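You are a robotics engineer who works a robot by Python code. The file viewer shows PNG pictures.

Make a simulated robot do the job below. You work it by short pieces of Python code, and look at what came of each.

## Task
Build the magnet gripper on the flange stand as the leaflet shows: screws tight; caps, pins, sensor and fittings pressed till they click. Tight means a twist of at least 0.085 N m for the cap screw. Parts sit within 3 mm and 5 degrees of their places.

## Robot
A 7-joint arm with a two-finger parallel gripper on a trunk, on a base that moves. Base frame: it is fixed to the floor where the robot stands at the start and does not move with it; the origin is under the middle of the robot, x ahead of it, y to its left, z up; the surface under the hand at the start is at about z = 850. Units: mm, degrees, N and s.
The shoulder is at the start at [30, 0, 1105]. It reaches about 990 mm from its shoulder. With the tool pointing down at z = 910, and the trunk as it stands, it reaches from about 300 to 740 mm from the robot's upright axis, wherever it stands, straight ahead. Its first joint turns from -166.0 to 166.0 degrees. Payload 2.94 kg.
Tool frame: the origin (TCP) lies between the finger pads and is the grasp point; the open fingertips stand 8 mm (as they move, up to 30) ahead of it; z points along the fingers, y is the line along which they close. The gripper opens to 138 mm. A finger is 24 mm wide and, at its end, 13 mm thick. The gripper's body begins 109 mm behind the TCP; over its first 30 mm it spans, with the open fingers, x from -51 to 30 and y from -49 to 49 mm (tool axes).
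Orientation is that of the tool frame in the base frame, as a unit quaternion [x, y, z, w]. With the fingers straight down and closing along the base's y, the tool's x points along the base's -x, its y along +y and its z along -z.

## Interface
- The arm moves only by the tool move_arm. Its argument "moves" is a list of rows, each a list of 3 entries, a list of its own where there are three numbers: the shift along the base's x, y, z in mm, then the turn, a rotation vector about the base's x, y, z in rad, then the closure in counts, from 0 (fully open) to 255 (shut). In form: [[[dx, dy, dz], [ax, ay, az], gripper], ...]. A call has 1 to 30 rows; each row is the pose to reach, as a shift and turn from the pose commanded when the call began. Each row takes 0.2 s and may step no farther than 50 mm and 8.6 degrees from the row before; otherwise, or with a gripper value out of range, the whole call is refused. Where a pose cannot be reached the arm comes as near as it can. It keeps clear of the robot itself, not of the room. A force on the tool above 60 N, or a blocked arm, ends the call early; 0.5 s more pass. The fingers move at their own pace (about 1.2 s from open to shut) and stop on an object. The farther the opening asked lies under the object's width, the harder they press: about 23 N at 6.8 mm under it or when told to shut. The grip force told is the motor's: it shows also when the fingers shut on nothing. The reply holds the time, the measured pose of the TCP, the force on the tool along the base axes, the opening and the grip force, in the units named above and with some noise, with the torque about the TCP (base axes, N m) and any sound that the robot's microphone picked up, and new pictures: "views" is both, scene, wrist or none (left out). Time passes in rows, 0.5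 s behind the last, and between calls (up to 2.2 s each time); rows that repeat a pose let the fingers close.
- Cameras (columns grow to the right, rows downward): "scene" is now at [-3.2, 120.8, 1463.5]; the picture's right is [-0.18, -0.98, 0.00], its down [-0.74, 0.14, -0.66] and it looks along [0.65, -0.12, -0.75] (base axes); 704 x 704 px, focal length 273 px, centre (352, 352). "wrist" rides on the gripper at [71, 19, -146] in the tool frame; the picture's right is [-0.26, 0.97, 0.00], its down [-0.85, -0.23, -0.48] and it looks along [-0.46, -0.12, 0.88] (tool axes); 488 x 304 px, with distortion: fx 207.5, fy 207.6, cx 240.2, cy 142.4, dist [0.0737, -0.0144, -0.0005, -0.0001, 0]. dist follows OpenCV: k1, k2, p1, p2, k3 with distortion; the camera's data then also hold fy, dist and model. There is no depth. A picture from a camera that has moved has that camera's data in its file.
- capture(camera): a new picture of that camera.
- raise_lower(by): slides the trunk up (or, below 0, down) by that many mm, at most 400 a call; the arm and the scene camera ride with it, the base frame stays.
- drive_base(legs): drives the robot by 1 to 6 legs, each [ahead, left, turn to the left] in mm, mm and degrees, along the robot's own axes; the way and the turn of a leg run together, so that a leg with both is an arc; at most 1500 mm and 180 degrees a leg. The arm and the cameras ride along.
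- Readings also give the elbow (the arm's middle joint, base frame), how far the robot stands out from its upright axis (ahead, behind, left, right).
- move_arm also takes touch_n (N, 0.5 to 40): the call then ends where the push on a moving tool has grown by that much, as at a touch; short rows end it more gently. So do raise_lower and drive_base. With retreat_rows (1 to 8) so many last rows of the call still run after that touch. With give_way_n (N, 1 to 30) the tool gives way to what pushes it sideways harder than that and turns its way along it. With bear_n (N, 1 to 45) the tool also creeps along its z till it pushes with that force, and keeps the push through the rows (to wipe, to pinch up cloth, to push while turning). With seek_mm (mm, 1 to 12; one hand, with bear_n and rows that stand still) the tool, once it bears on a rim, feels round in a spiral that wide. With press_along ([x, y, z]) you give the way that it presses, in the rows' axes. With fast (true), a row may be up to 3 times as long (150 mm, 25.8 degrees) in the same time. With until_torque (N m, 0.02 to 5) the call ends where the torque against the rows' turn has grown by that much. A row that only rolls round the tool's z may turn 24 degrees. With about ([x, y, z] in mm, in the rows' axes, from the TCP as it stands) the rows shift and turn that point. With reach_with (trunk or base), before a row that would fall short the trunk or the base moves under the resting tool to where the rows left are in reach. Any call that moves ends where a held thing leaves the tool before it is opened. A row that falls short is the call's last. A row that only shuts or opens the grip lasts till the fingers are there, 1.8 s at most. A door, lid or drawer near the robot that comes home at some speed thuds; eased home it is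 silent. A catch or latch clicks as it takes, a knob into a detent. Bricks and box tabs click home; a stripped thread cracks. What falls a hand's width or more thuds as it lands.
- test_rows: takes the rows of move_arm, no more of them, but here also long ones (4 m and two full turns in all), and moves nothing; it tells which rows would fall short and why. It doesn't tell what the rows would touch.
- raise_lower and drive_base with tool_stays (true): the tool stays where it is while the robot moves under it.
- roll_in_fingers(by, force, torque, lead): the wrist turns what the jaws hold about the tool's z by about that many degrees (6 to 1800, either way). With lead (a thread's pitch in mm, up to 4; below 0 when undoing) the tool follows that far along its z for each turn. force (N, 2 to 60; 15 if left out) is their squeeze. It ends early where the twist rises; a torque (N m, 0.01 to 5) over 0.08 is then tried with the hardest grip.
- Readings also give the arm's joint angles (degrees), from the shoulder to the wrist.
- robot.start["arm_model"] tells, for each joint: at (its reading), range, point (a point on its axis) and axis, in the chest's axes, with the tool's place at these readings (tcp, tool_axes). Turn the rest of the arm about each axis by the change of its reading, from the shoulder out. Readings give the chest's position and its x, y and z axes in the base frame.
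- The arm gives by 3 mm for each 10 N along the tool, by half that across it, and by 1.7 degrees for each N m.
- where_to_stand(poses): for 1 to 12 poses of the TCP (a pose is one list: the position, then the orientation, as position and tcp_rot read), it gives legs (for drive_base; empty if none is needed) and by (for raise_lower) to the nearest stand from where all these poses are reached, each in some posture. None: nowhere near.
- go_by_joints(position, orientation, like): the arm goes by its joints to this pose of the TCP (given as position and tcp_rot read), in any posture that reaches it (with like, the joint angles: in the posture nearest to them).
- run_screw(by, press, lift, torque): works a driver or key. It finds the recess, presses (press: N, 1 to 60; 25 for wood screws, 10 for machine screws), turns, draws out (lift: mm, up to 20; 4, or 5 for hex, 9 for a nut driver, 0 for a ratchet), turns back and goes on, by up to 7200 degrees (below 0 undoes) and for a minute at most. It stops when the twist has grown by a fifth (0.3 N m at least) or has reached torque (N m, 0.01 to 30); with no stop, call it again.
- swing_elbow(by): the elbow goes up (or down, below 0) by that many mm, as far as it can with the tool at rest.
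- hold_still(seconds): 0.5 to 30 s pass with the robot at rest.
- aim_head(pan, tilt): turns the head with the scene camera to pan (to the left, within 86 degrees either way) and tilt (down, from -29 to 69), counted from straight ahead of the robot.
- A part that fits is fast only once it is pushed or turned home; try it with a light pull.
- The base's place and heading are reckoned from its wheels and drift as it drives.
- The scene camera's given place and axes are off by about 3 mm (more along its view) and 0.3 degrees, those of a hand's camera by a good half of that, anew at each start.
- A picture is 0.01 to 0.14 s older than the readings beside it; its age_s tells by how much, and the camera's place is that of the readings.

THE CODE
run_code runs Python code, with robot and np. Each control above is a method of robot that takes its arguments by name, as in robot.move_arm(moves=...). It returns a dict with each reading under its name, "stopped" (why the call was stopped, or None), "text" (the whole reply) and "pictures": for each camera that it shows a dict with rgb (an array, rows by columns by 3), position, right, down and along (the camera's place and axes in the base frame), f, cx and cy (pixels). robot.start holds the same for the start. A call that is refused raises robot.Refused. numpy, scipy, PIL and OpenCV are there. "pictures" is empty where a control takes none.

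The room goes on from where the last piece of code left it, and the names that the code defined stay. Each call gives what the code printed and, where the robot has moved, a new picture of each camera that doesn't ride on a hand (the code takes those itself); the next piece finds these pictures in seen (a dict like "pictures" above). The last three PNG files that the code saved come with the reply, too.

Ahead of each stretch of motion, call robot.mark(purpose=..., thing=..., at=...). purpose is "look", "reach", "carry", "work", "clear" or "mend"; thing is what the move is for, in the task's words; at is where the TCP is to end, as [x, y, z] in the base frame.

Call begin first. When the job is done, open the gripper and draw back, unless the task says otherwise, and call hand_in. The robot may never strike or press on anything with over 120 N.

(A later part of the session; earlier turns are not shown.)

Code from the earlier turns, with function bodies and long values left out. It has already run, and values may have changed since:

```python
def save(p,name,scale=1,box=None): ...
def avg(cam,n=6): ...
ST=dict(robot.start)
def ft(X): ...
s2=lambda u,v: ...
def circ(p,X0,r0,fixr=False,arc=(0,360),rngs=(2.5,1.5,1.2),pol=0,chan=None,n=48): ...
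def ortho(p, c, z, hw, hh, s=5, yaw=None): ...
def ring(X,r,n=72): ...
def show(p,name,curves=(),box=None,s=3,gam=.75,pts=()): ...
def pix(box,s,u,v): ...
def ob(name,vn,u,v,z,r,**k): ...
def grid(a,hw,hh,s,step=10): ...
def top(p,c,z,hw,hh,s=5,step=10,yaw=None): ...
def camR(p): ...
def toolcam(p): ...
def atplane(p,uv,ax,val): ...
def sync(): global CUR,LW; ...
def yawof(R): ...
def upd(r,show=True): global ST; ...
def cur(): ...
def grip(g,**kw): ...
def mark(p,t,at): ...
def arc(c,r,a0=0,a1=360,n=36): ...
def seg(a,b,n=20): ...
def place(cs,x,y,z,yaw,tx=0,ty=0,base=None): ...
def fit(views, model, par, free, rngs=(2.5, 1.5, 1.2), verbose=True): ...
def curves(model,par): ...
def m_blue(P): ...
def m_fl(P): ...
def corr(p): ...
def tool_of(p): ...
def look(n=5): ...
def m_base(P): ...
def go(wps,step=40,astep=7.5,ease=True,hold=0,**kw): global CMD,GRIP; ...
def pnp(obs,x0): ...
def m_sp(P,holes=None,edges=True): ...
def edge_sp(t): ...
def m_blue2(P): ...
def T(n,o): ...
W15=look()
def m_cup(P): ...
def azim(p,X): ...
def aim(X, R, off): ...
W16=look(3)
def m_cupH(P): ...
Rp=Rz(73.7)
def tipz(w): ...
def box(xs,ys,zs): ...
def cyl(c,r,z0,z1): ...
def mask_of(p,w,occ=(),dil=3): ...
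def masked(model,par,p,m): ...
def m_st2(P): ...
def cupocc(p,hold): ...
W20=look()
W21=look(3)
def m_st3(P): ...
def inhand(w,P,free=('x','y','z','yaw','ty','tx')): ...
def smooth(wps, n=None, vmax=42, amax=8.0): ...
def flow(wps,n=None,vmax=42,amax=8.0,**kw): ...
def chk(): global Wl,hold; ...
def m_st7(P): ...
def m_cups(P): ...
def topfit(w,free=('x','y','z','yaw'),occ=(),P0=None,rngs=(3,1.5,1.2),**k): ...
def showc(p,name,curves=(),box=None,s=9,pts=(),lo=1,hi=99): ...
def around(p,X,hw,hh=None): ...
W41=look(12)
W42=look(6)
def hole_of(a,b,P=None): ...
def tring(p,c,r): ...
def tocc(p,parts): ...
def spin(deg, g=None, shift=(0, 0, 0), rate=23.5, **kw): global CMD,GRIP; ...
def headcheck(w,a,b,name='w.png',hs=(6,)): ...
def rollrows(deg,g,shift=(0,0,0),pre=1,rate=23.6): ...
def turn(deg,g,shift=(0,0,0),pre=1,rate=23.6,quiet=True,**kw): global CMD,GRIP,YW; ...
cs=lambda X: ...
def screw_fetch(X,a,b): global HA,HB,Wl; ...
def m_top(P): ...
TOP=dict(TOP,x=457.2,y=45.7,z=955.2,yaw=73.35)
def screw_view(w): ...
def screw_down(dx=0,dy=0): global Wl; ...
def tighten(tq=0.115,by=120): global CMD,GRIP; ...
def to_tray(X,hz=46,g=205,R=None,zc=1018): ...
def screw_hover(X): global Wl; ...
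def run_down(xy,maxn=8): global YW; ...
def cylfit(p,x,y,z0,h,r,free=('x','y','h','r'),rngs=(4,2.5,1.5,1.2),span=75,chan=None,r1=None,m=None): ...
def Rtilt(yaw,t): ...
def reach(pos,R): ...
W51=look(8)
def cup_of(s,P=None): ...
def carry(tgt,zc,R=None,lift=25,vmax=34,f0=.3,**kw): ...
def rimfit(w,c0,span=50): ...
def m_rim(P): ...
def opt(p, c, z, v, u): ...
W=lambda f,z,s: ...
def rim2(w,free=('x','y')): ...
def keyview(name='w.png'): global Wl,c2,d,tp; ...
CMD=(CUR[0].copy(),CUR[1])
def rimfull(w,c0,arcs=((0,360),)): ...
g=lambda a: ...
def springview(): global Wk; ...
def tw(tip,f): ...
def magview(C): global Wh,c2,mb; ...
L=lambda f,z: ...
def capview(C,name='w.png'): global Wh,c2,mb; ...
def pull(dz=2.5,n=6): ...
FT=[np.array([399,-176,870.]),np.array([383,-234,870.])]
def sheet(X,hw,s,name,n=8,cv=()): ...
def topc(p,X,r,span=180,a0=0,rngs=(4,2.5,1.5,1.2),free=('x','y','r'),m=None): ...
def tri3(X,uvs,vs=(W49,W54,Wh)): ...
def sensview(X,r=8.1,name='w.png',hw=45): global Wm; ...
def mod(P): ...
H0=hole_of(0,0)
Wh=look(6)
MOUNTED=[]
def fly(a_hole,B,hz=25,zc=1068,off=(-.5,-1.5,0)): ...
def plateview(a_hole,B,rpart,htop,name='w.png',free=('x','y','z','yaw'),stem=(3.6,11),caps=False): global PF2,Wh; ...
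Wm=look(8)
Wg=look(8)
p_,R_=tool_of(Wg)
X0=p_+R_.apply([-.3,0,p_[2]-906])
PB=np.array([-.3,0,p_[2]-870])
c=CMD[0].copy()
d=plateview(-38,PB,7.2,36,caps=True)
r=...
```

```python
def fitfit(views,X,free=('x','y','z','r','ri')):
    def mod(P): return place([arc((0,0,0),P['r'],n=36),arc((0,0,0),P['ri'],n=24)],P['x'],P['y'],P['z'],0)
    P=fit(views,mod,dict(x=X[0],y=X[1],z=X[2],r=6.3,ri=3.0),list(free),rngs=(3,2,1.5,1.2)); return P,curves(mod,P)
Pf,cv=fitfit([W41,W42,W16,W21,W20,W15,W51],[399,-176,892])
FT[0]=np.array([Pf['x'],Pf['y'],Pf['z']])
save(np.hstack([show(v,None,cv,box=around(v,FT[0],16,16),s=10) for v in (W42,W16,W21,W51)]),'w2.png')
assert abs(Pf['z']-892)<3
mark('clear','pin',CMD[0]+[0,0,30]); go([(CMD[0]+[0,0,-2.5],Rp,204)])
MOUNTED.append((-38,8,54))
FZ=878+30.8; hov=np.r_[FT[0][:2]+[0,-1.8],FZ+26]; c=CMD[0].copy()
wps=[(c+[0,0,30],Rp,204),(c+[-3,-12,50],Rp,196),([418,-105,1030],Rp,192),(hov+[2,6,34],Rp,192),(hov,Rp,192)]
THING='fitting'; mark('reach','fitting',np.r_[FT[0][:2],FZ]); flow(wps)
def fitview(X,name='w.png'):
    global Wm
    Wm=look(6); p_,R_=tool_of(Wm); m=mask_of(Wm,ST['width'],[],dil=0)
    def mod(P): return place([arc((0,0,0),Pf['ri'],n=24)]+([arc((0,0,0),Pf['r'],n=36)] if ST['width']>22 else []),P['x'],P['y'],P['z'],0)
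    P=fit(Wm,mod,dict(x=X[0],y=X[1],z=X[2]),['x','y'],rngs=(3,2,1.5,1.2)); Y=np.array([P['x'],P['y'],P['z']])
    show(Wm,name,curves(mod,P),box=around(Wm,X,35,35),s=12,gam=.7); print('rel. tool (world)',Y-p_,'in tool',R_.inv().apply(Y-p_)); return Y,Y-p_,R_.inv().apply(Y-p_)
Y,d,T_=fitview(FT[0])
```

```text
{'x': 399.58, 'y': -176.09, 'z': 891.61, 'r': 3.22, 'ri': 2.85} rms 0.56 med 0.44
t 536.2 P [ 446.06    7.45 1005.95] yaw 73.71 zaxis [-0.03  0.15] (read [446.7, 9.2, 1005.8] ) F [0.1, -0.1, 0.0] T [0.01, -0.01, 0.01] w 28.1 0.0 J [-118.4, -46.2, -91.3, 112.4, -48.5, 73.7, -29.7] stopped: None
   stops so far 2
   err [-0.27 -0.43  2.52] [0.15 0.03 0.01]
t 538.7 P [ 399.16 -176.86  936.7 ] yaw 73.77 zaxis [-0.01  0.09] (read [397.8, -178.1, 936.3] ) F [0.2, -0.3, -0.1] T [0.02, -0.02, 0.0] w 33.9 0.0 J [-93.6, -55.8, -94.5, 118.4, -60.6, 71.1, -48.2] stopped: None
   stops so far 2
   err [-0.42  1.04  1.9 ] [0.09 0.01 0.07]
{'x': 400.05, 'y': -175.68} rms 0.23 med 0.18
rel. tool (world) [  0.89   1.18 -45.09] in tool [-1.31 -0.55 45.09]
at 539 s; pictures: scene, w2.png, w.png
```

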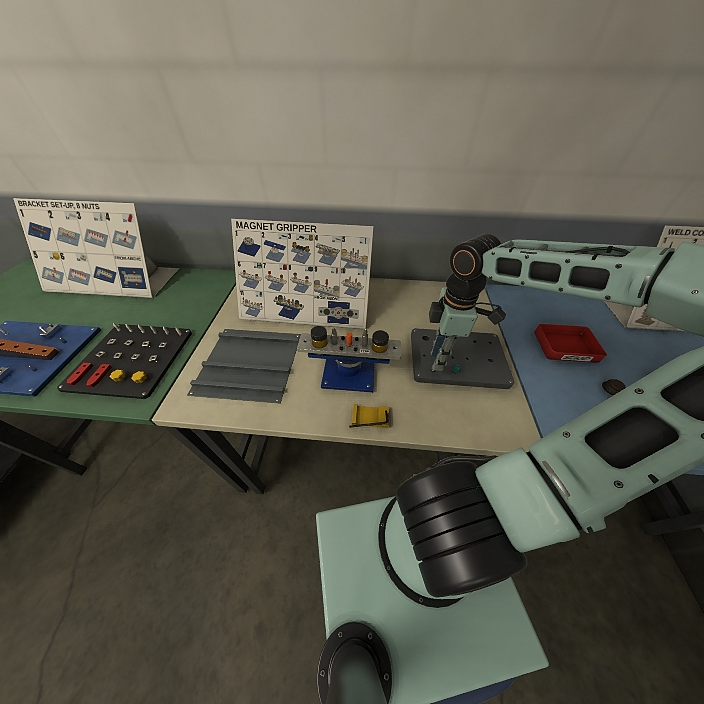

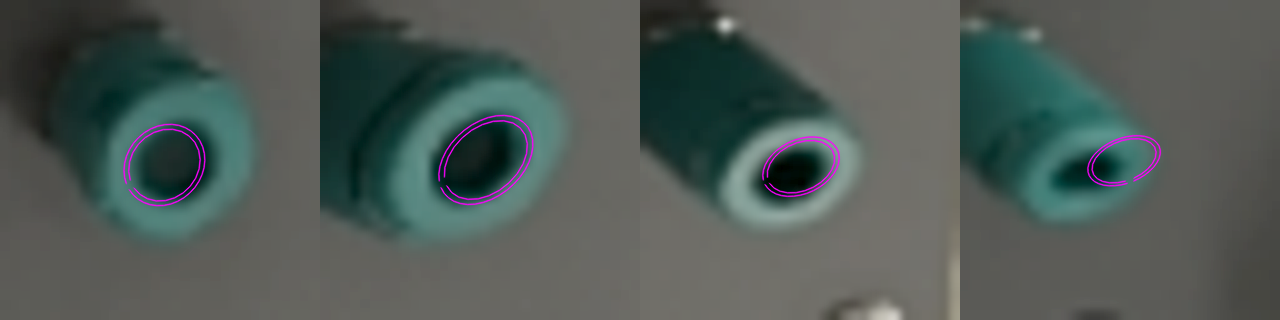

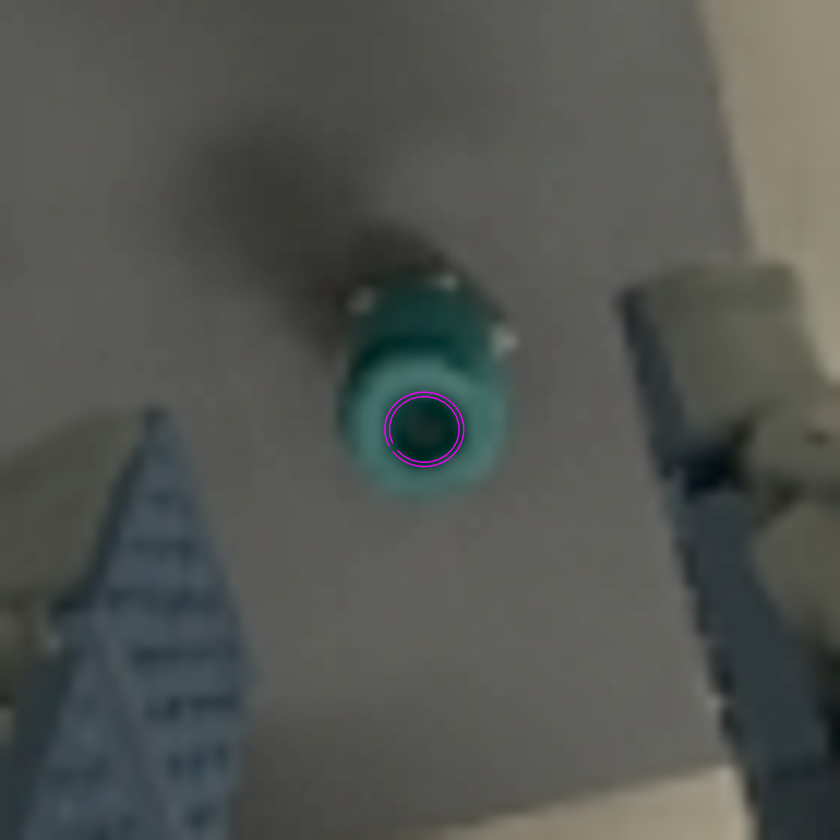

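```python
Pf['r']=Pf['ri']=3.0; W74=Wm
tgt=np.r_[CMD[0][:2]+d[:2]*.55,FZ-1.2]
go([(tgt+[0,0,14],Rp,198),(tgt+[0,0,4],Rp,204),(tgt,Rp,206)],step=24,ease=False)
Y,d,T_=fitview(Y,'w2.png')
if abs(T_[1])<1.7 and abs(T_[0])<3.5:
    grip(255); Y,d,T_=fitview(Y)
```

```text
t 539.9 P [ 400.68 -174.96  909.86] yaw 73.71 zaxis [-0.03  0.07] (read [399.0, -176.0, 907.6] ) F [0.1, 0.4, -0.2] T [-0.01, 0.01, 0.01] w 30.0 0.5 J [-95.4, -58.0, -97.8, 119.4, -64.1, 69.0, -46.1] stopped: None
   stops so far 2
   err [0.6  2.28 2.26] [0.07 0.03 0.01]
{'x': 400.24, 'y': -175.31} rms 0.14 med 0.14
rel. tool (world) [ -0.44  -0.35 -18.24] in tool [ 0.48  0.31 18.24]
t 540.5 P [ 400.39 -175.06  909.86] yaw 73.72 zaxis [-0.02  0.07] (read [398.8, -176.0, 907.6] ) F [0.0, 0.2, 0.2] T [-0.03, -0.03, 0.0] w 14.1 23.1 J [-95.4, -58.0, -97.7, 119.4, -64.1, 69.0, -46.1] stopped: None
   mean force [0.11, 0.22, -0.08]
   stops so far 2
   err [0.32 2.18 2.26] [0.07 0.02 0.02]
{'x': 400.52, 'y': -175.56} rms 0.41 med 0.30
rel. tool (world) [  0.13  -0.5  -18.25] in tool [ 0.46 -0.27 18.25]
at 541 s; pictures: scene, w2.png, w.png
```

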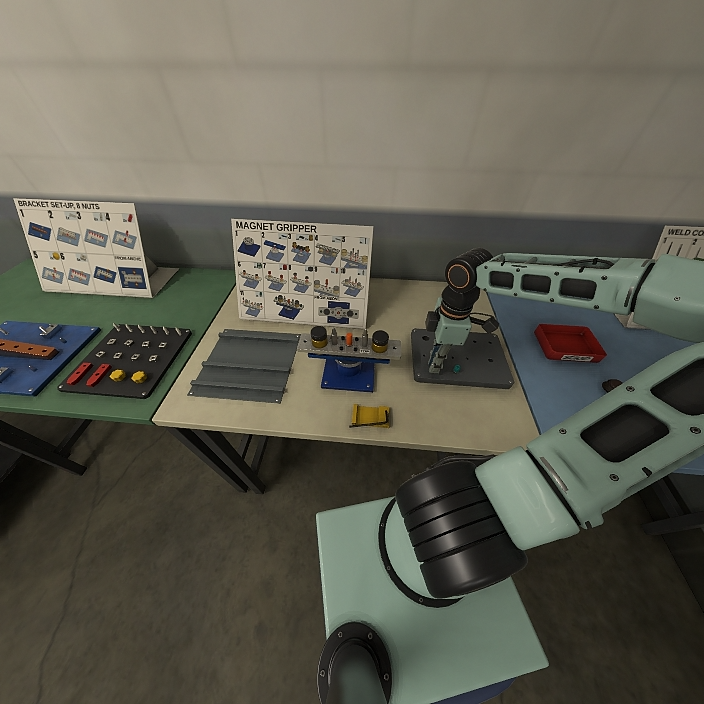

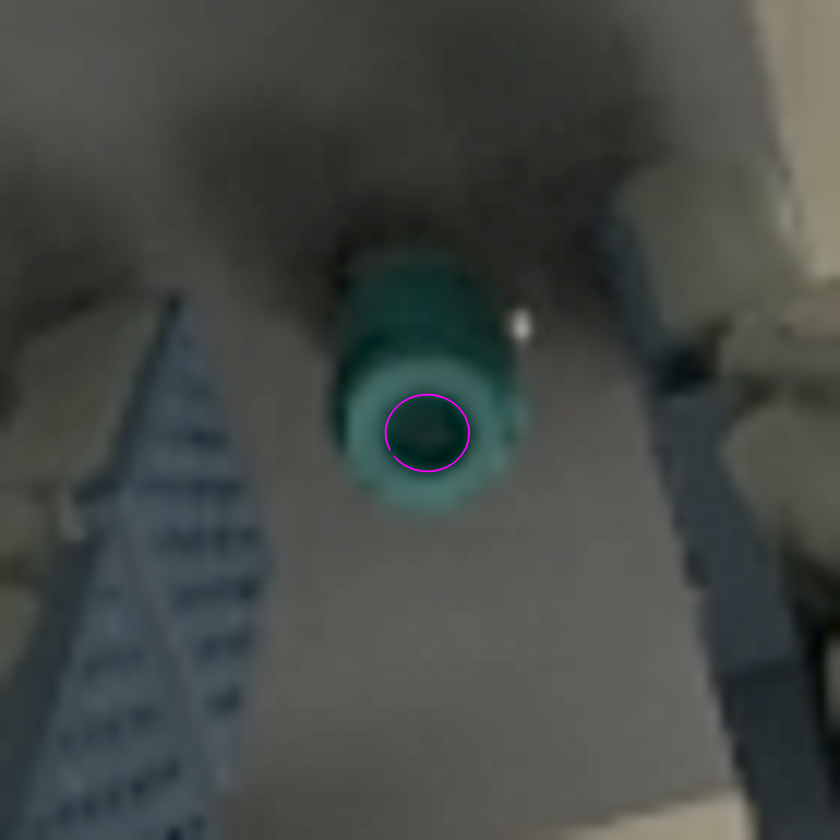

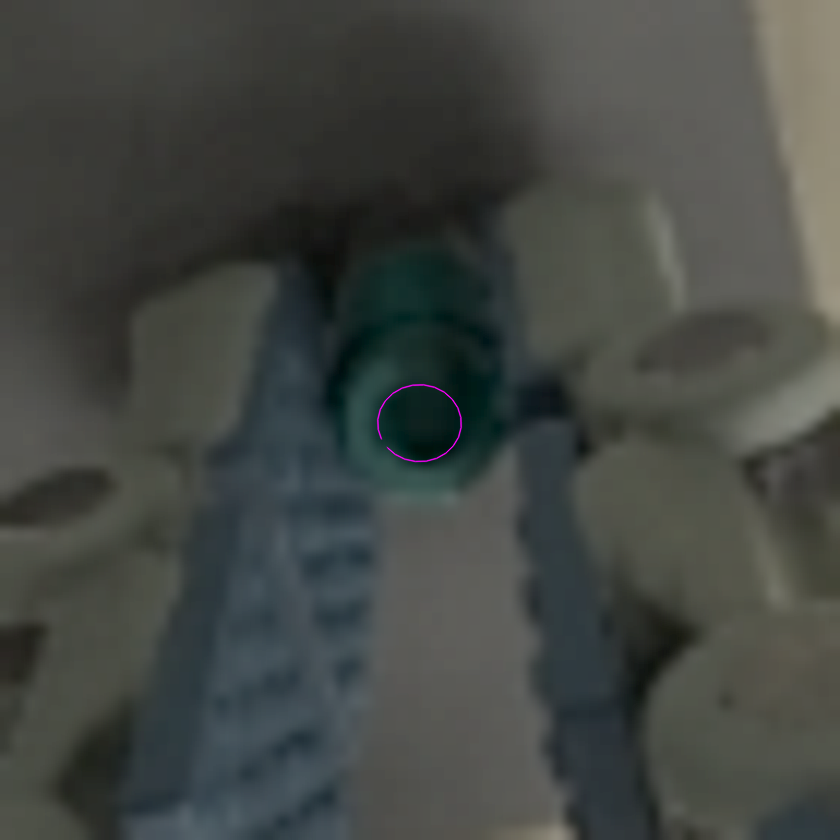

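```python
FB=np.array([.5,0,39.3])
def fly2(a_hole,B,mids,hz=20,off=(-.5,-1.2,0)):
    H=hole_of(a_hole,0); tgt=H+[0,0,hz]-Rp.apply(B)+off; c=CMD[0].copy()
    mark('carry',THING,tgt-[0,0,hz])
    pre=[(c+[0,0,z],Rp,255) for z in (3,9,19)]
    C0=CMD; globals()['CMD']=(c+[0,0,19],C0[1])
    try: rest=smooth([(c+[0,0,42],)]+[(m,) for m in mids]+[(tgt+[0,0,14],),(tgt,)],vmax=38)
    finally: globals()['CMD']=C0
    return go(pre+rest[1:],step=49.9,astep=8.55,ease=False)
hz_=lambda a,b,z:np.r_[hole_of(a,b)[:2],z]
fly2(114,FB,[[396,-160,1000],hz_(-90,40,1052),hz_(20,38,1060),hz_(104,8,1052)])
d=plateview(114,FB,7.2,21.6,caps=True,stem=(3.6,9))
```

```text
t 544.3 P [ 489.69  156.95 1015.96] yaw 73.65 zaxis [-0.12  0.13] (read [490.6, 155.5, 1016.9] ) F [-0.3, -0.9, -0.9] T [0.01, 0.02, -0.04] w 14.1 23.1 J [-148.0, -45.4, -103.0, 97.6, -45.6, 75.5, -19.5] stopped: None
   stops so far 2
   err [0.18 2.75 1.46] [ 0.13  0.13 -0.05]
{'x': 455.68, 'y': 46.05, 'z': 957.05, 'yaw': 73.09} rms 0.25 med 0.13
part-hole [ 0.61  1.44 19.61]
at 544 s; pictures: scene, w.png
```

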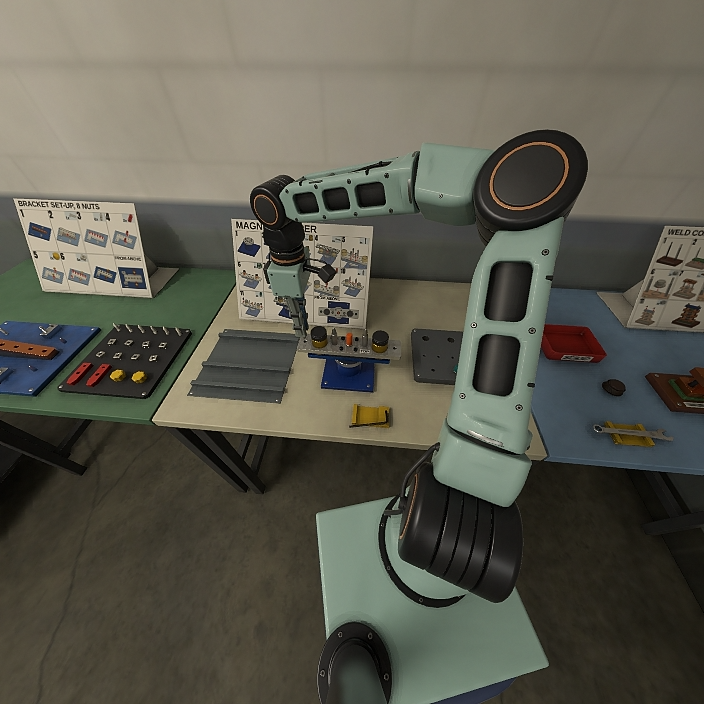

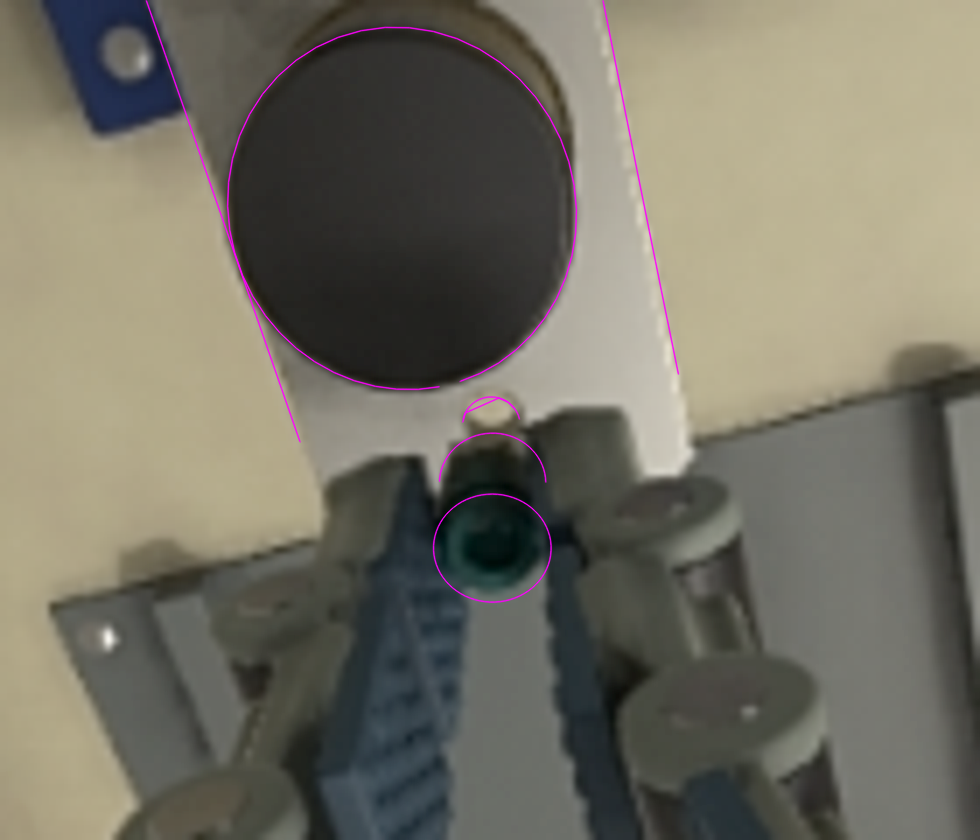

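```python
c=CMD[0].copy(); mark('work','fitting',c-[0,0,20])
r=go([(c+[-d[0]*.55*f,-d[1]*.55*f,-z],) for f,z in ((.7,3.5),(1,6.5))],ease=False,touch_n=4)
d=plateview(114,FB,7.2,21.6,caps=True,stem=(3.6,9))
if np.linalg.norm(d[:2])<1.1:
    c=CMD[0].copy()
    r=go([(c+[-d[0]*.5,-d[1]*.5,-z],) for z in (1.5,3,5,7.5,10,12.5,15,17)],ease=False,touch_n=6)
    d=plateview(114,FB,7.2,21.6,caps=True,stem=(3.6,9))
```

```text
t 545.2 P [ 488.2   155.31 1011.1 ] yaw 73.91 zaxis [-0.16  0.  ] (read [488.5, 155.1, 1009.8] ) F [-0.6, 0.6, -0.9] T [0.0, 0.01, 0.01] w 14.1 22.3 J [-147.9, -45.7, -103.3, 98.4, -46.1, 74.7, -19.1] stopped: None
   stops so far 2
   err [-0.96  1.9   3.1 ] [0.   0.16 0.21]
{'x': 455.88, 'y': 45.55, 'z': 959.16, 'yaw': 73.27} rms 0.27 med 0.10
part-hole [-0.75  0.11 12.64]
t 547.0 P [491.65 154.88 995.08] yaw 73.71 zaxis [-0.04  0.01] (read [490.4, 155.2, 992.7] ) F [1.0, 0.2, 4.9] T [0.01, -0.01, 0.01] w 14.1 22.7 J [-148.5, -46.8, -104.6, 99.4, -47.4, 73.0, -18.4] stopped: None
   heard snap
   stops so far 2
   err [2.11 1.53 4.08] [0.01 0.04 0.01]
{'x': 457.67, 'y': 44.73, 'z': 957.83, 'yaw': 73.15} rms 0.31 med 0.16
part-hole [ 0.77  0.57 -2.04]
at 547 s; pictures: scene, w.png
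```

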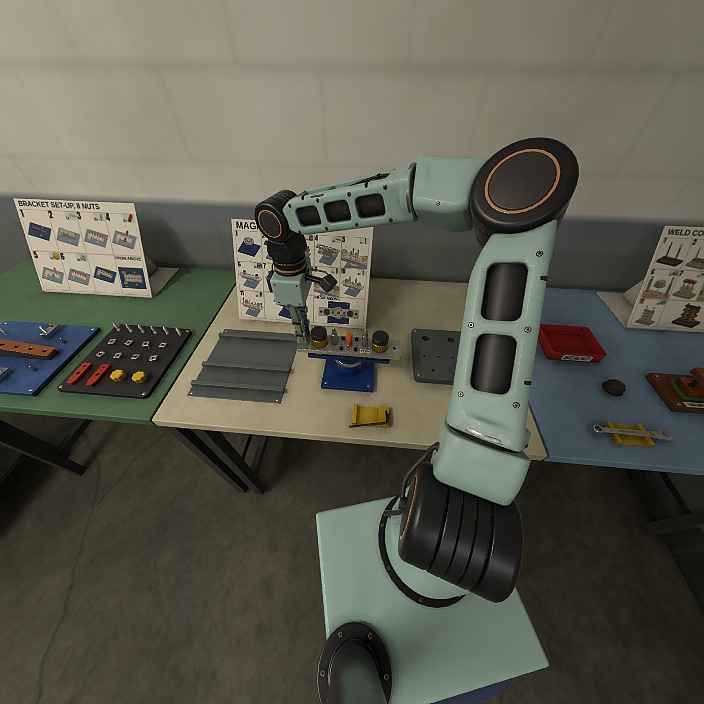

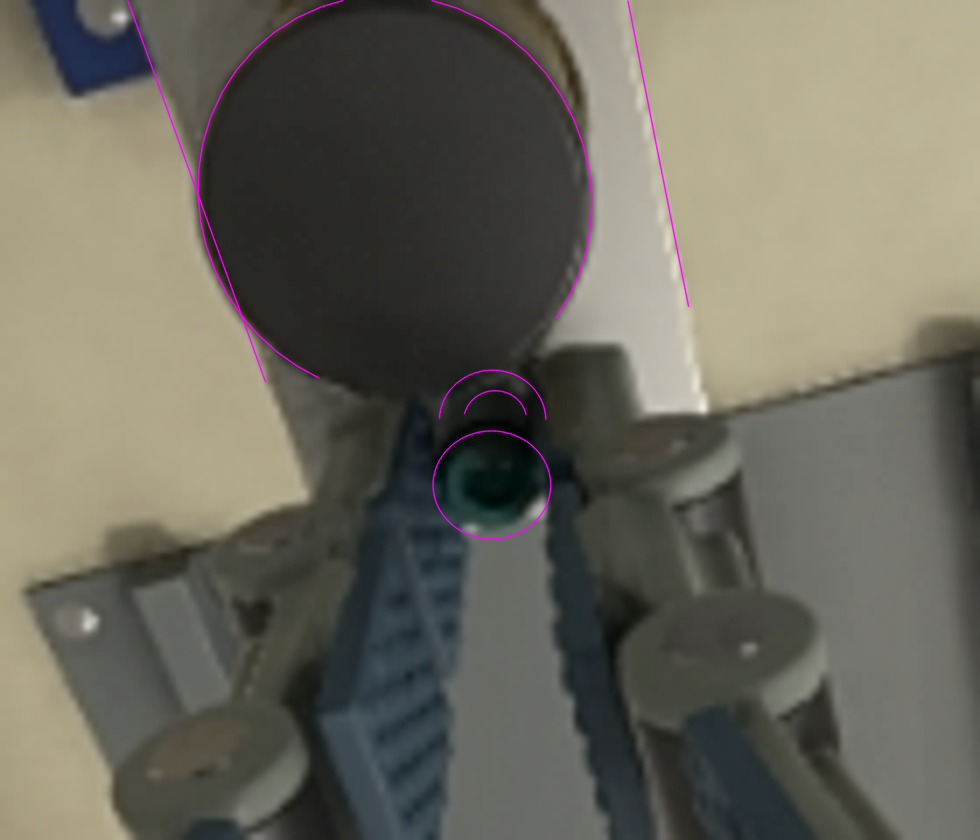

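```python
def mod(P): return place([arc((0,0,0),3.0,n=24)],P['x'],P['y'],P['z'],0)
P=fit(W74,mod,dict(x=383,y=-234,z=891.6),['x','y'],rngs=(3,2,1.5,1.2)); FT[1]=np.array([P['x'],P['y'],891.6]); show(W74,'w2.png',curves(mod,P),box=around(W74,FT[1],25,25),s=10)
r=pull(5.5)
ok=r['mean force'][2]<-3.5; print(ok)
if ok:
    mark('clear','fitting',CMD[0]+[0,0,30]); go([(CMD[0]+[0,0,-2],Rp,206)])
    MOUNTED.append((114,8,23))
    hov=np.r_[FT[1][:2]+[0,-1.3],FZ+25]; c=CMD[0].copy()
    wps=[(c+[0,0,26],Rp,206),(hz_(106,6,1040),Rp,200),(hz_(20,30,1054),Rp,192),(hz_(-120,26,1040),Rp,192),(hov+[2,14,38],Rp,192),(hov,Rp,192)]
    mark('reach','fitting',np.r_[FT[1][:2],FZ]); flow(wps)
    Y,d,T_=fitview(FT[1])
```

```text
{'x': 383.01, 'y': -233.45} rms 0.31 med 0.17
t 547.9 P [489.84 154.83 998.19] yaw 73.75 zaxis [-0.06  0.21] (read [489.4, 154.6, 998.2] ) F [0.5, 1.9, -0.4] T [0.08, -0.01, -0.01] w 14.1 22.8 J [-148.1, -46.5, -104.1, 99.2, -47.0, 73.4, -18.7] stopped: None
   mean force [0.49, 1.44, -0.4]
   heard pop
   stops so far 2
   err [0.3  1.48 1.69] [0.21 0.06 0.05]
False
at 548 s; pictures: scene, w2.png
```

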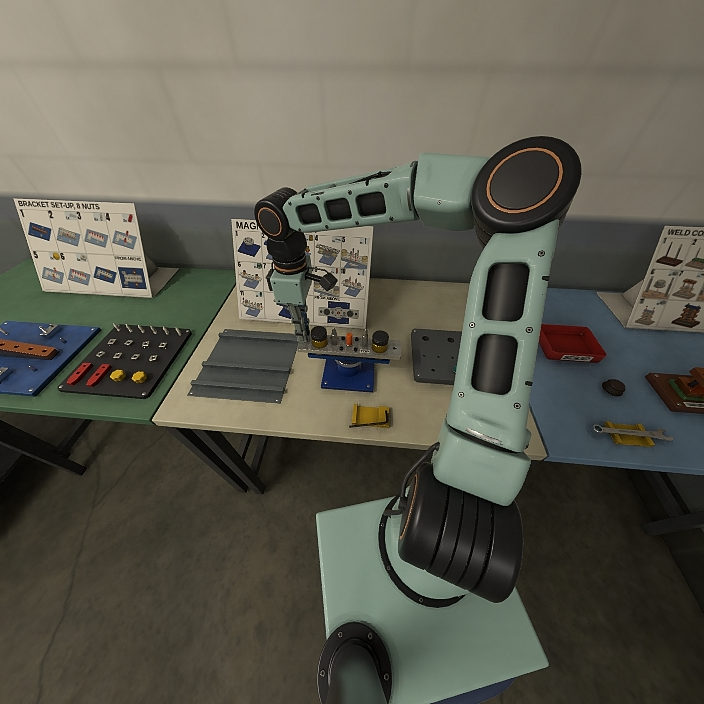

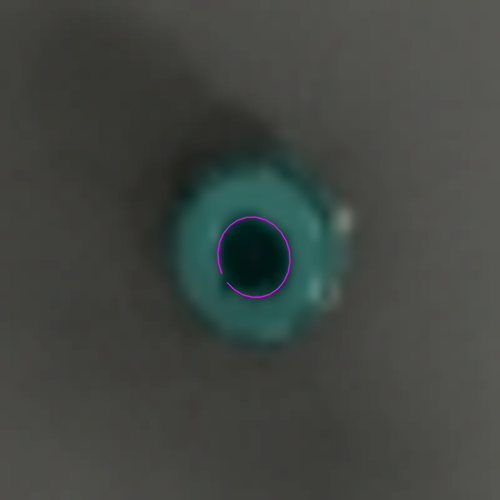

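```python
c=CMD[0].copy(); mark('mend','fitting',c+[0,0,8])
go([(c+[0,0,4],),(c+[0,0,8],)],ease=False)
d=plateview(114,FB,7.2,21.6,caps=True,stem=(3.6,9))
if np.linalg.norm(d[:2])<1.6:
    c=CMD[0].copy(); mark('mend','fitting',c-[0,0,11])
    r=go([(c+[-d[0]*.3,-d[1]*.3,-z],) for z in (2,4.5,7,9.5,12,14,16,17.5)],ease=False,touch_n=13)
    d=plateview(114,FB,7.2,21.6,caps=True,stem=(3.6,9))
```

```text
t 548.6 P [ 490.49  154.6  1007.89] yaw 73.66 zaxis [-0.   -0.01] (read [490.5, 155.0, 1006.2] ) F [0.0, -0.6, -0.7] T [0.02, 0.04, 0.01] w 14.1 22.8 J [-148.1, -46.0, -103.6, 98.5, -46.5, 74.5, -19.0] stopped: None
   stops so far 2
   err [0.95 1.25 3.39] [-0.01  0.   -0.04]
{'x': 456.85, 'y': 45.18, 'z': 960.28, 'yaw': 73.22} rms 0.25 med 0.14
part-hole [ 0.57 -0.21  8.31]
t 550.4 P [489.99 155.25 994.1 ] yaw 73.71 zaxis [0.14 0.19] (read [490.2, 154.8, 994.5] ) F [0.4, 1.2, 10.7] T [0.01, 0.0, 0.02] w 14.1 22.8 J [-148.4, -46.9, -104.5, 99.5, -47.6, 72.8, -18.3] stopped: None
   heard snap
   stops so far 2
   err [0.62 1.84 7.1 ] [ 0.19 -0.14  0.01]
{'x': 456.09, 'y': 44.77, 'z': 957.69, 'yaw': 73.05} rms 0.25 med 0.17
part-hole [ 0.62  1.09 -2.89]
at 550 s; pictures: scene, w.png
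```

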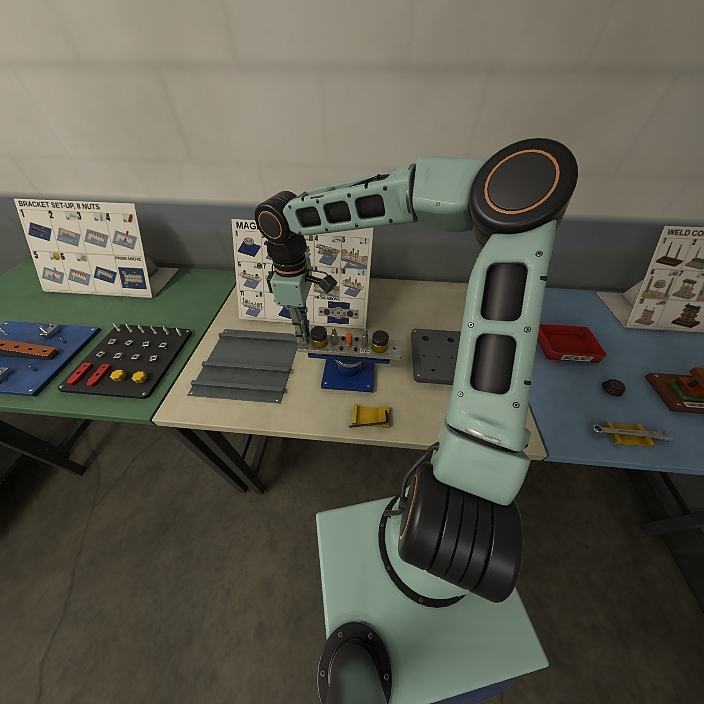

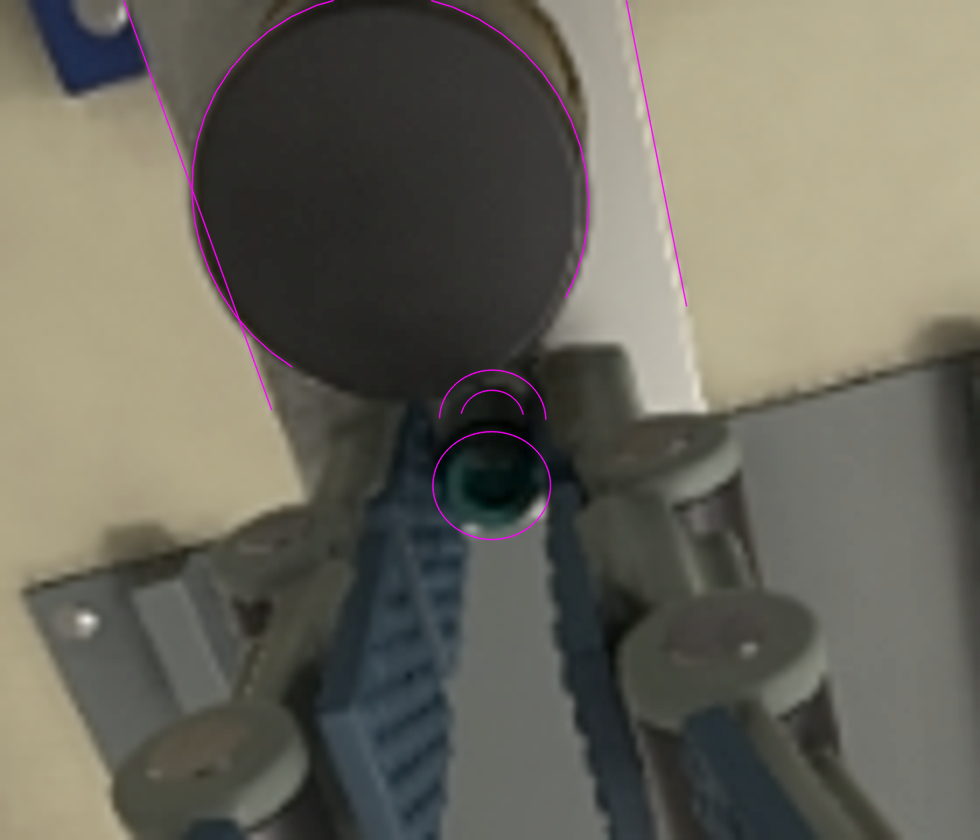

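```python
def lightpull(first,want=-2.3):
    r=pull(first)
    for i in range(3):
        f=r['mean force'][2]
        if 'pop' in r['text'] or f<want: break
        r=pull(min(2,max(.5,(f-want+.5)/1.9)))
    return r['mean force'][2]<want and 'pop' not in r['text']
ok=lightpull(4.6); print(ok)
```

```text
t 551.3 P [490.23 155.3  993.96] yaw 73.79 zaxis [-0.09  0.11] (read [490.2, 154.7, 994.5] ) F [0.3, 3.0, -2.8] T [0.09, -0.03, -0.02] w 14.1 22.8 J [-148.3, -46.8, -104.4, 99.6, -47.4, 72.8, -18.4] stopped: None
   mean force [0.49, 2.82, -1.54]
   stops so far 2
   err [0.86 1.89 2.36] [0.11 0.09 0.09]
t 552.2 P [490.22 155.3  993.96] yaw 73.79 zaxis [-0.09  0.11] (read [490.2, 154.7, 994.5] ) F [0.3, 2.9, -2.5] T [0.07, -0.07, -0.01] w 14.1 22.8 J [-148.3, -46.8, -104.4, 99.6, -47.4, 72.8, -18.4] stopped: None
   mean force [0.8, 2.59, -2.57]
   stops so far 2
   err [0.85 1.89 1.7 ] [0.11 0.09 0.09]
True
at 552 s; pictures: scene
```

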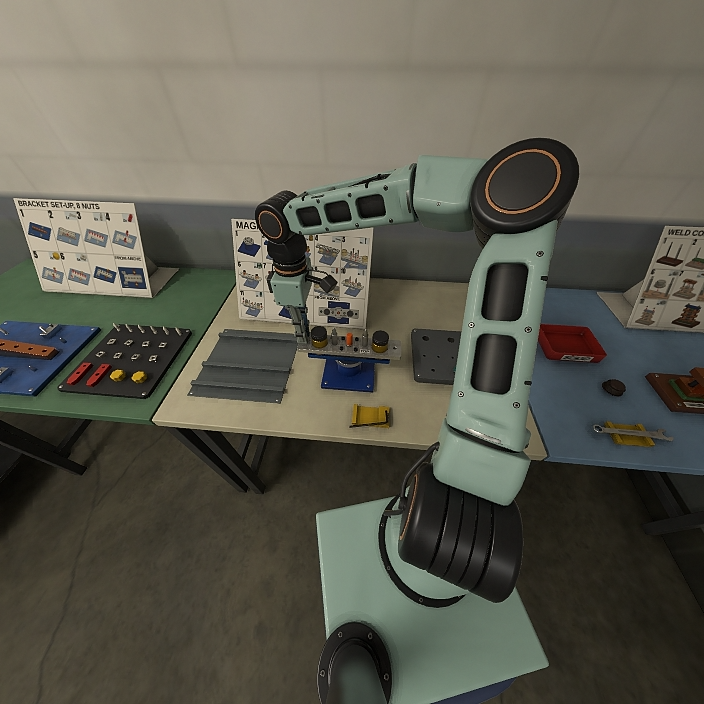

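```python
mark('clear','fitting',CMD[0]+[0,0,30]); r=go([(CMD[0]+[0,0,-1.5],Rp,206)])
assert 'pop' not in r['text']
MOUNTED.append((114,8,23))
hov=np.r_[FT[1][:2]+[0,-1.3],FZ+25]; c=CMD[0].copy()
wps=[(c+[0,0,28],Rp,206),(hz_(108,6,1040),Rp,200),(hz_(20,30,1054),Rp,192),(hz_(-120,26,1040),Rp,192),(hov+[2,14,38],Rp,192),(hov,Rp,192)]
mark('reach','fitting',np.r_[FT[1][:2],FZ]); flow(wps)
Y,d,T_=fitview(FT[1])
S=avg('scene',8); show(S,'s.png',box=around(S,H0+[0,0,20],60,40),s=8)
```

```text
t 552.9 P [489.52 153.97 994.27] yaw 73.75 zaxis [0.01 0.15] (read [489.7, 154.4, 993.8] ) F [0.0, 0.6, -0.3] T [0.03, -0.01, 0.0] w 26.8 0.0 J [-148.1, -46.8, -104.4, 99.6, -47.5, 72.8, -18.4] stopped: None
   stops so far 2
   err [0.15 0.55 3.5 ] [ 0.15 -0.01  0.05]
t 556.4 P [ 383.66 -232.12  933.77] yaw 73.91 zaxis [0.06 0.03] (read [384.6, -232.9, 934.6] ) F [0.3, -0.4, -0.2] T [-0.01, 0.05, 0.0] w 34.2 0.1 J [-87.8, -57.2, -95.5, 115.6, -61.6, 72.1, -56.5] stopped: None
   stops so far 2
   err [ 0.66  2.63 -0.03] [ 0.03 -0.06  0.21]
{'x': 382.24, 'y': -233.34} rms 0.12 med 0.07
rel. tool (world) [ -1.42  -1.22 -42.17] in tool [ 1.6   1.06 42.17]
at 556 s; pictures: scene, w.png, s.png
```

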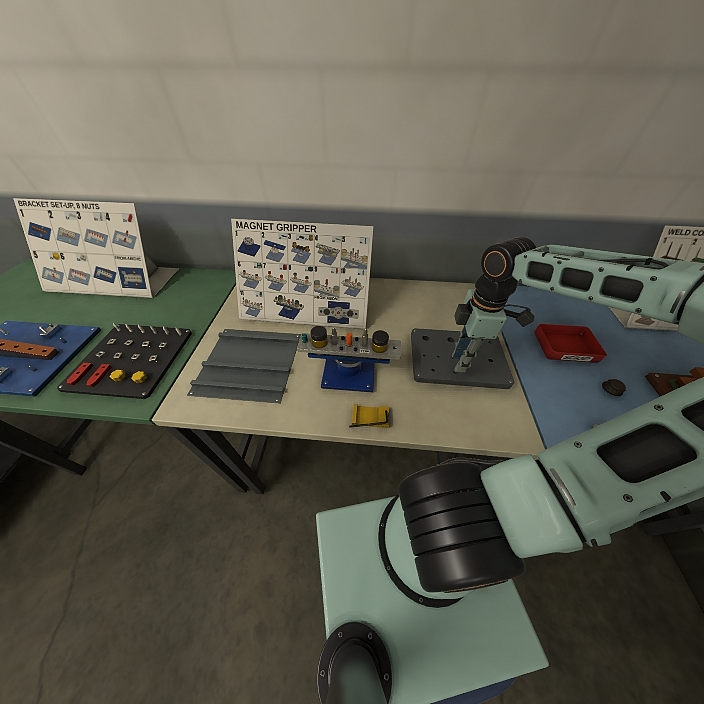

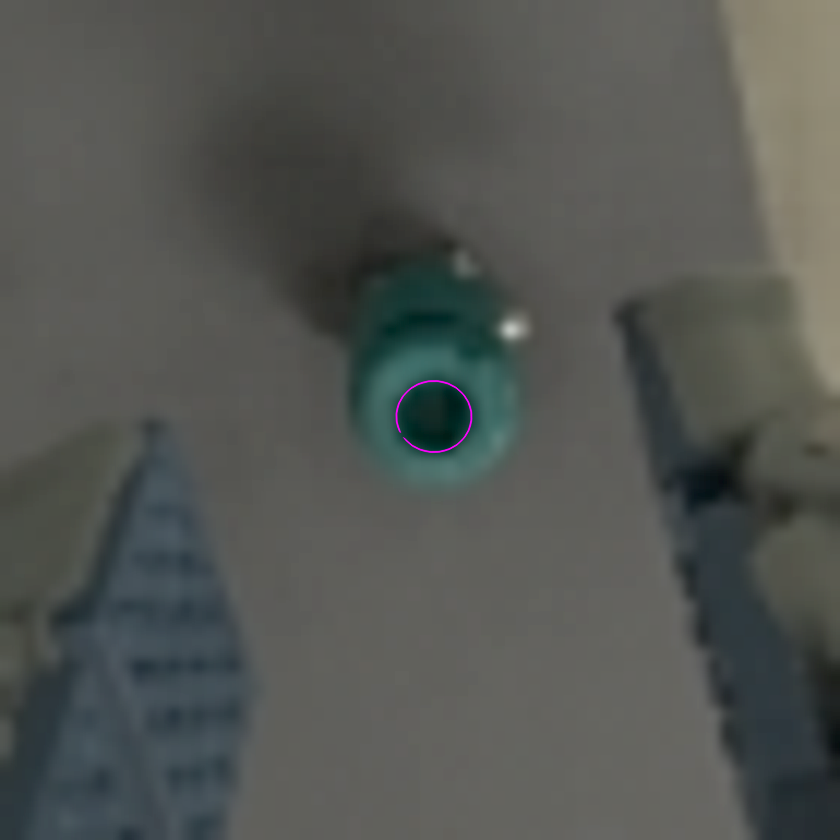

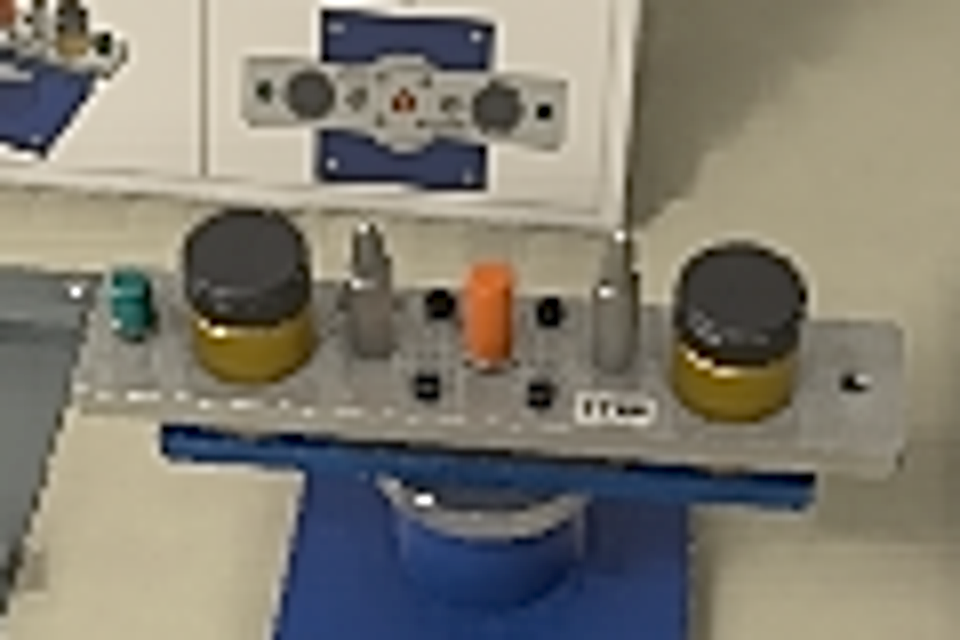

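```python
tgt=np.r_[CMD[0][:2]+d[:2]*.55,FZ-.8]
go([(tgt+[0,0,14],Rp,198),(tgt+[0,0,4],Rp,204),(tgt,Rp,206)],step=24,ease=False)
Y,d,T_=fitview(Y,'w2.png')
if abs(T_[1])<1.7 and abs(T_[0])<3.5:
    T0=T_; grip(255); Y,d,T_=fitview(Y,'w2.png')
    FB=np.array([(T0[0]+T_[0])/2,0,T_[2]+21.4]); print(FB)
    assert 12<ST['width']<17
    fly2(-114,FB,[[392,-205,995],hz_(-160,0,1034),hz_(-119,0,1038)],hz=20,off=(-.4,-1.2,0))
    d=plateview(-114,FB,7.2,21.6,caps=False,stem=(3.6,9),free=('x','y','yaw'))
```

```text
t 557.7 P [ 382.54 -233.95  908.32] yaw 73.71 zaxis [ 0.04 -0.  ] (read [382.8, -234.9, 908.4] ) F [-0.1, -0.2, -0.1] T [0.04, 0.03, 0.0] w 26.8 0.1 J [-88.7, -58.7, -98.5, 116.7, -64.2, 69.7, -55.4] stopped: None
   stops so far 2
   err [0.31 1.48 0.32] [-0.   -0.04  0.01]
{'x': 382.28, 'y': -234.1} rms 0.14 med 0.09
rel. tool (world) [ -0.25  -0.15 -16.72] in tool [ 0.22  0.21 16.72]
t 558.5 P [ 382.54 -234.05  908.32] yaw 73.71 zaxis [ 0.04 -0.  ] (read [382.8, -235.0, 908.4] ) F [0.4, -0.1, 0.1] T [-0.01, 0.01, -0.01] w 13.9 22.8 J [-88.7, -58.7, -98.5, 116.7, -64.2, 69.7, -55.4] stopped: None
   mean force [-0.05, -0.03, 0.09]
   stops so far 2
   err [0.32 1.38 0.32] [-0.   -0.04  0.01]
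{'x': 382.17, 'y': -234.15} rms 0.32 med 0.16
rel. tool (world) [ -0.37  -0.1  -16.72] in tool [ 0.21  0.34 16.72]
[ 0.21  0.   38.12]
t 561.4 P [ 424.92  -64.01 1013.13] yaw 73.79 zaxis [0.02 0.11] (read [424.9, -63.2, 1014.6] ) F [-0.7, 0.4, -0.1] T [0.02, -0.02, 0.05] w 13.9 22.7 J [-104.7, -45.7, -87.5, 115.0, -47.8, 74.4, -39.1] stopped: None
   stops so far 2
   err [ 0.72  0.5  -0.19] [ 0.11 -0.02  0.09]
{'x': 453.83, 'y': 48.25, 'yaw': 75.7} rms 0.18 med 0.07
part-hole [-0.81 -1.93 19.81]
at 561 s; pictures: scene, w2.png, w.png
```

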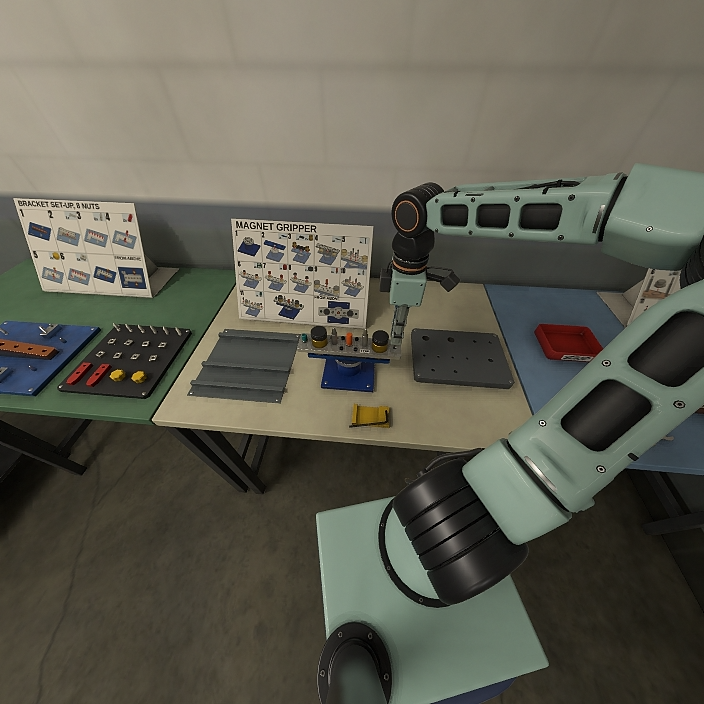

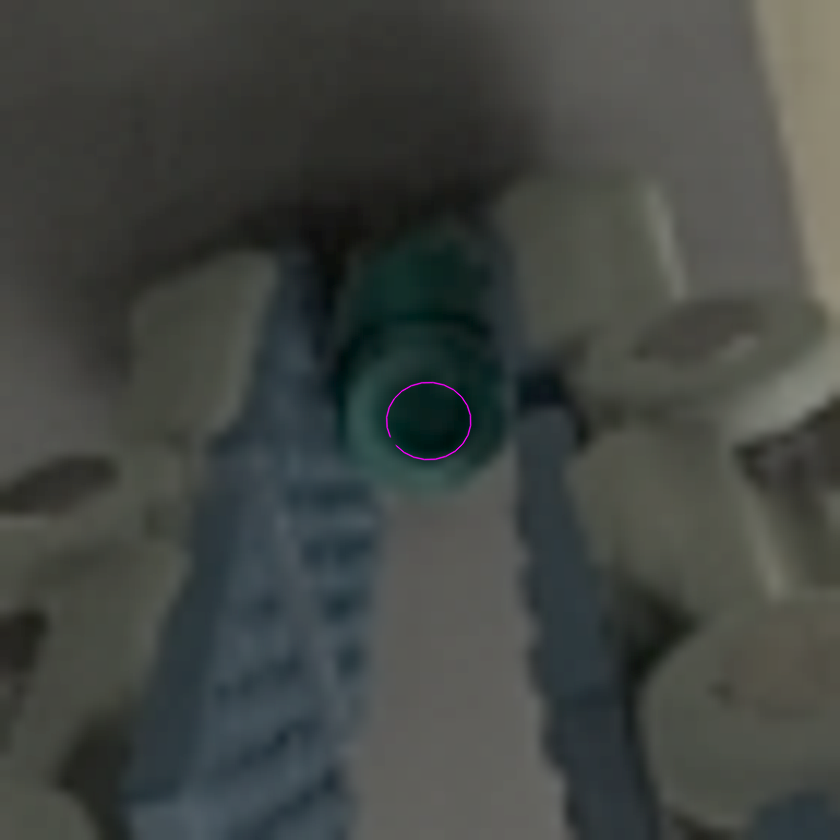

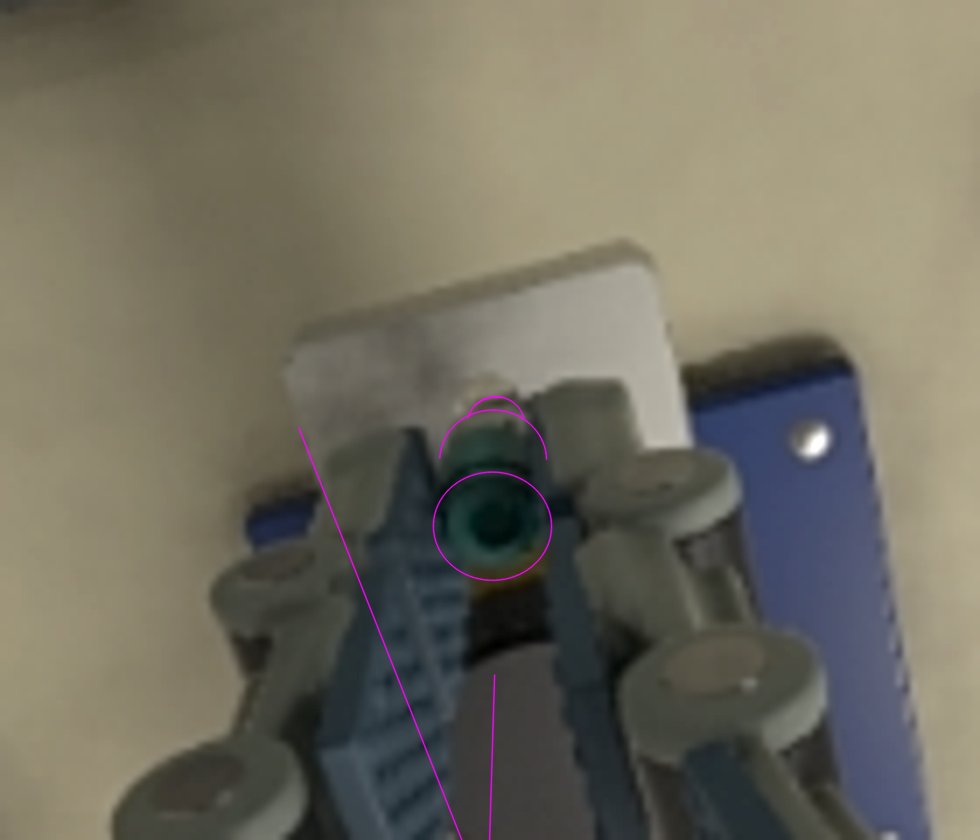

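```python
def endview(B,name='w.png'):
    global Wh
    Wh=look(8); p_,R_=tool_of(Wh); b=p_+R_.apply(B)
    def mod(P): return place([seg((-126,-28,-.3),(-108,-28,-.3),16),seg((-110,28,-.3),(-126,28,-.3),16),seg((-130.3,22,-.3),(-130.3,-22,-.3),30)],P['x'],P['y'],P['z'],P['yaw'])
    P=fit(Wh,mod,dict(TOP,yaw=73.3),['x','y'],rngs=(1.6,1.2,1.0)); h=hole_of(-114,0,P); a=azim(Wh,b); print('part-hole',b-h)
    show(Wh,name,curves(mod,P)+[arc(b,7.2,a+90,a+270)[0],arc(h,4.2,a+100,a+260)[0]],box=around(Wh,h,42,36),s=12,gam=.9); return b-h
d=endview(FB)
```

```text
{'x': 458.31, 'y': 45.2} rms 0.26 med 0.13
part-hole [-0.67 -0.16 19.81]
at 561 s; pictures: w.png
```

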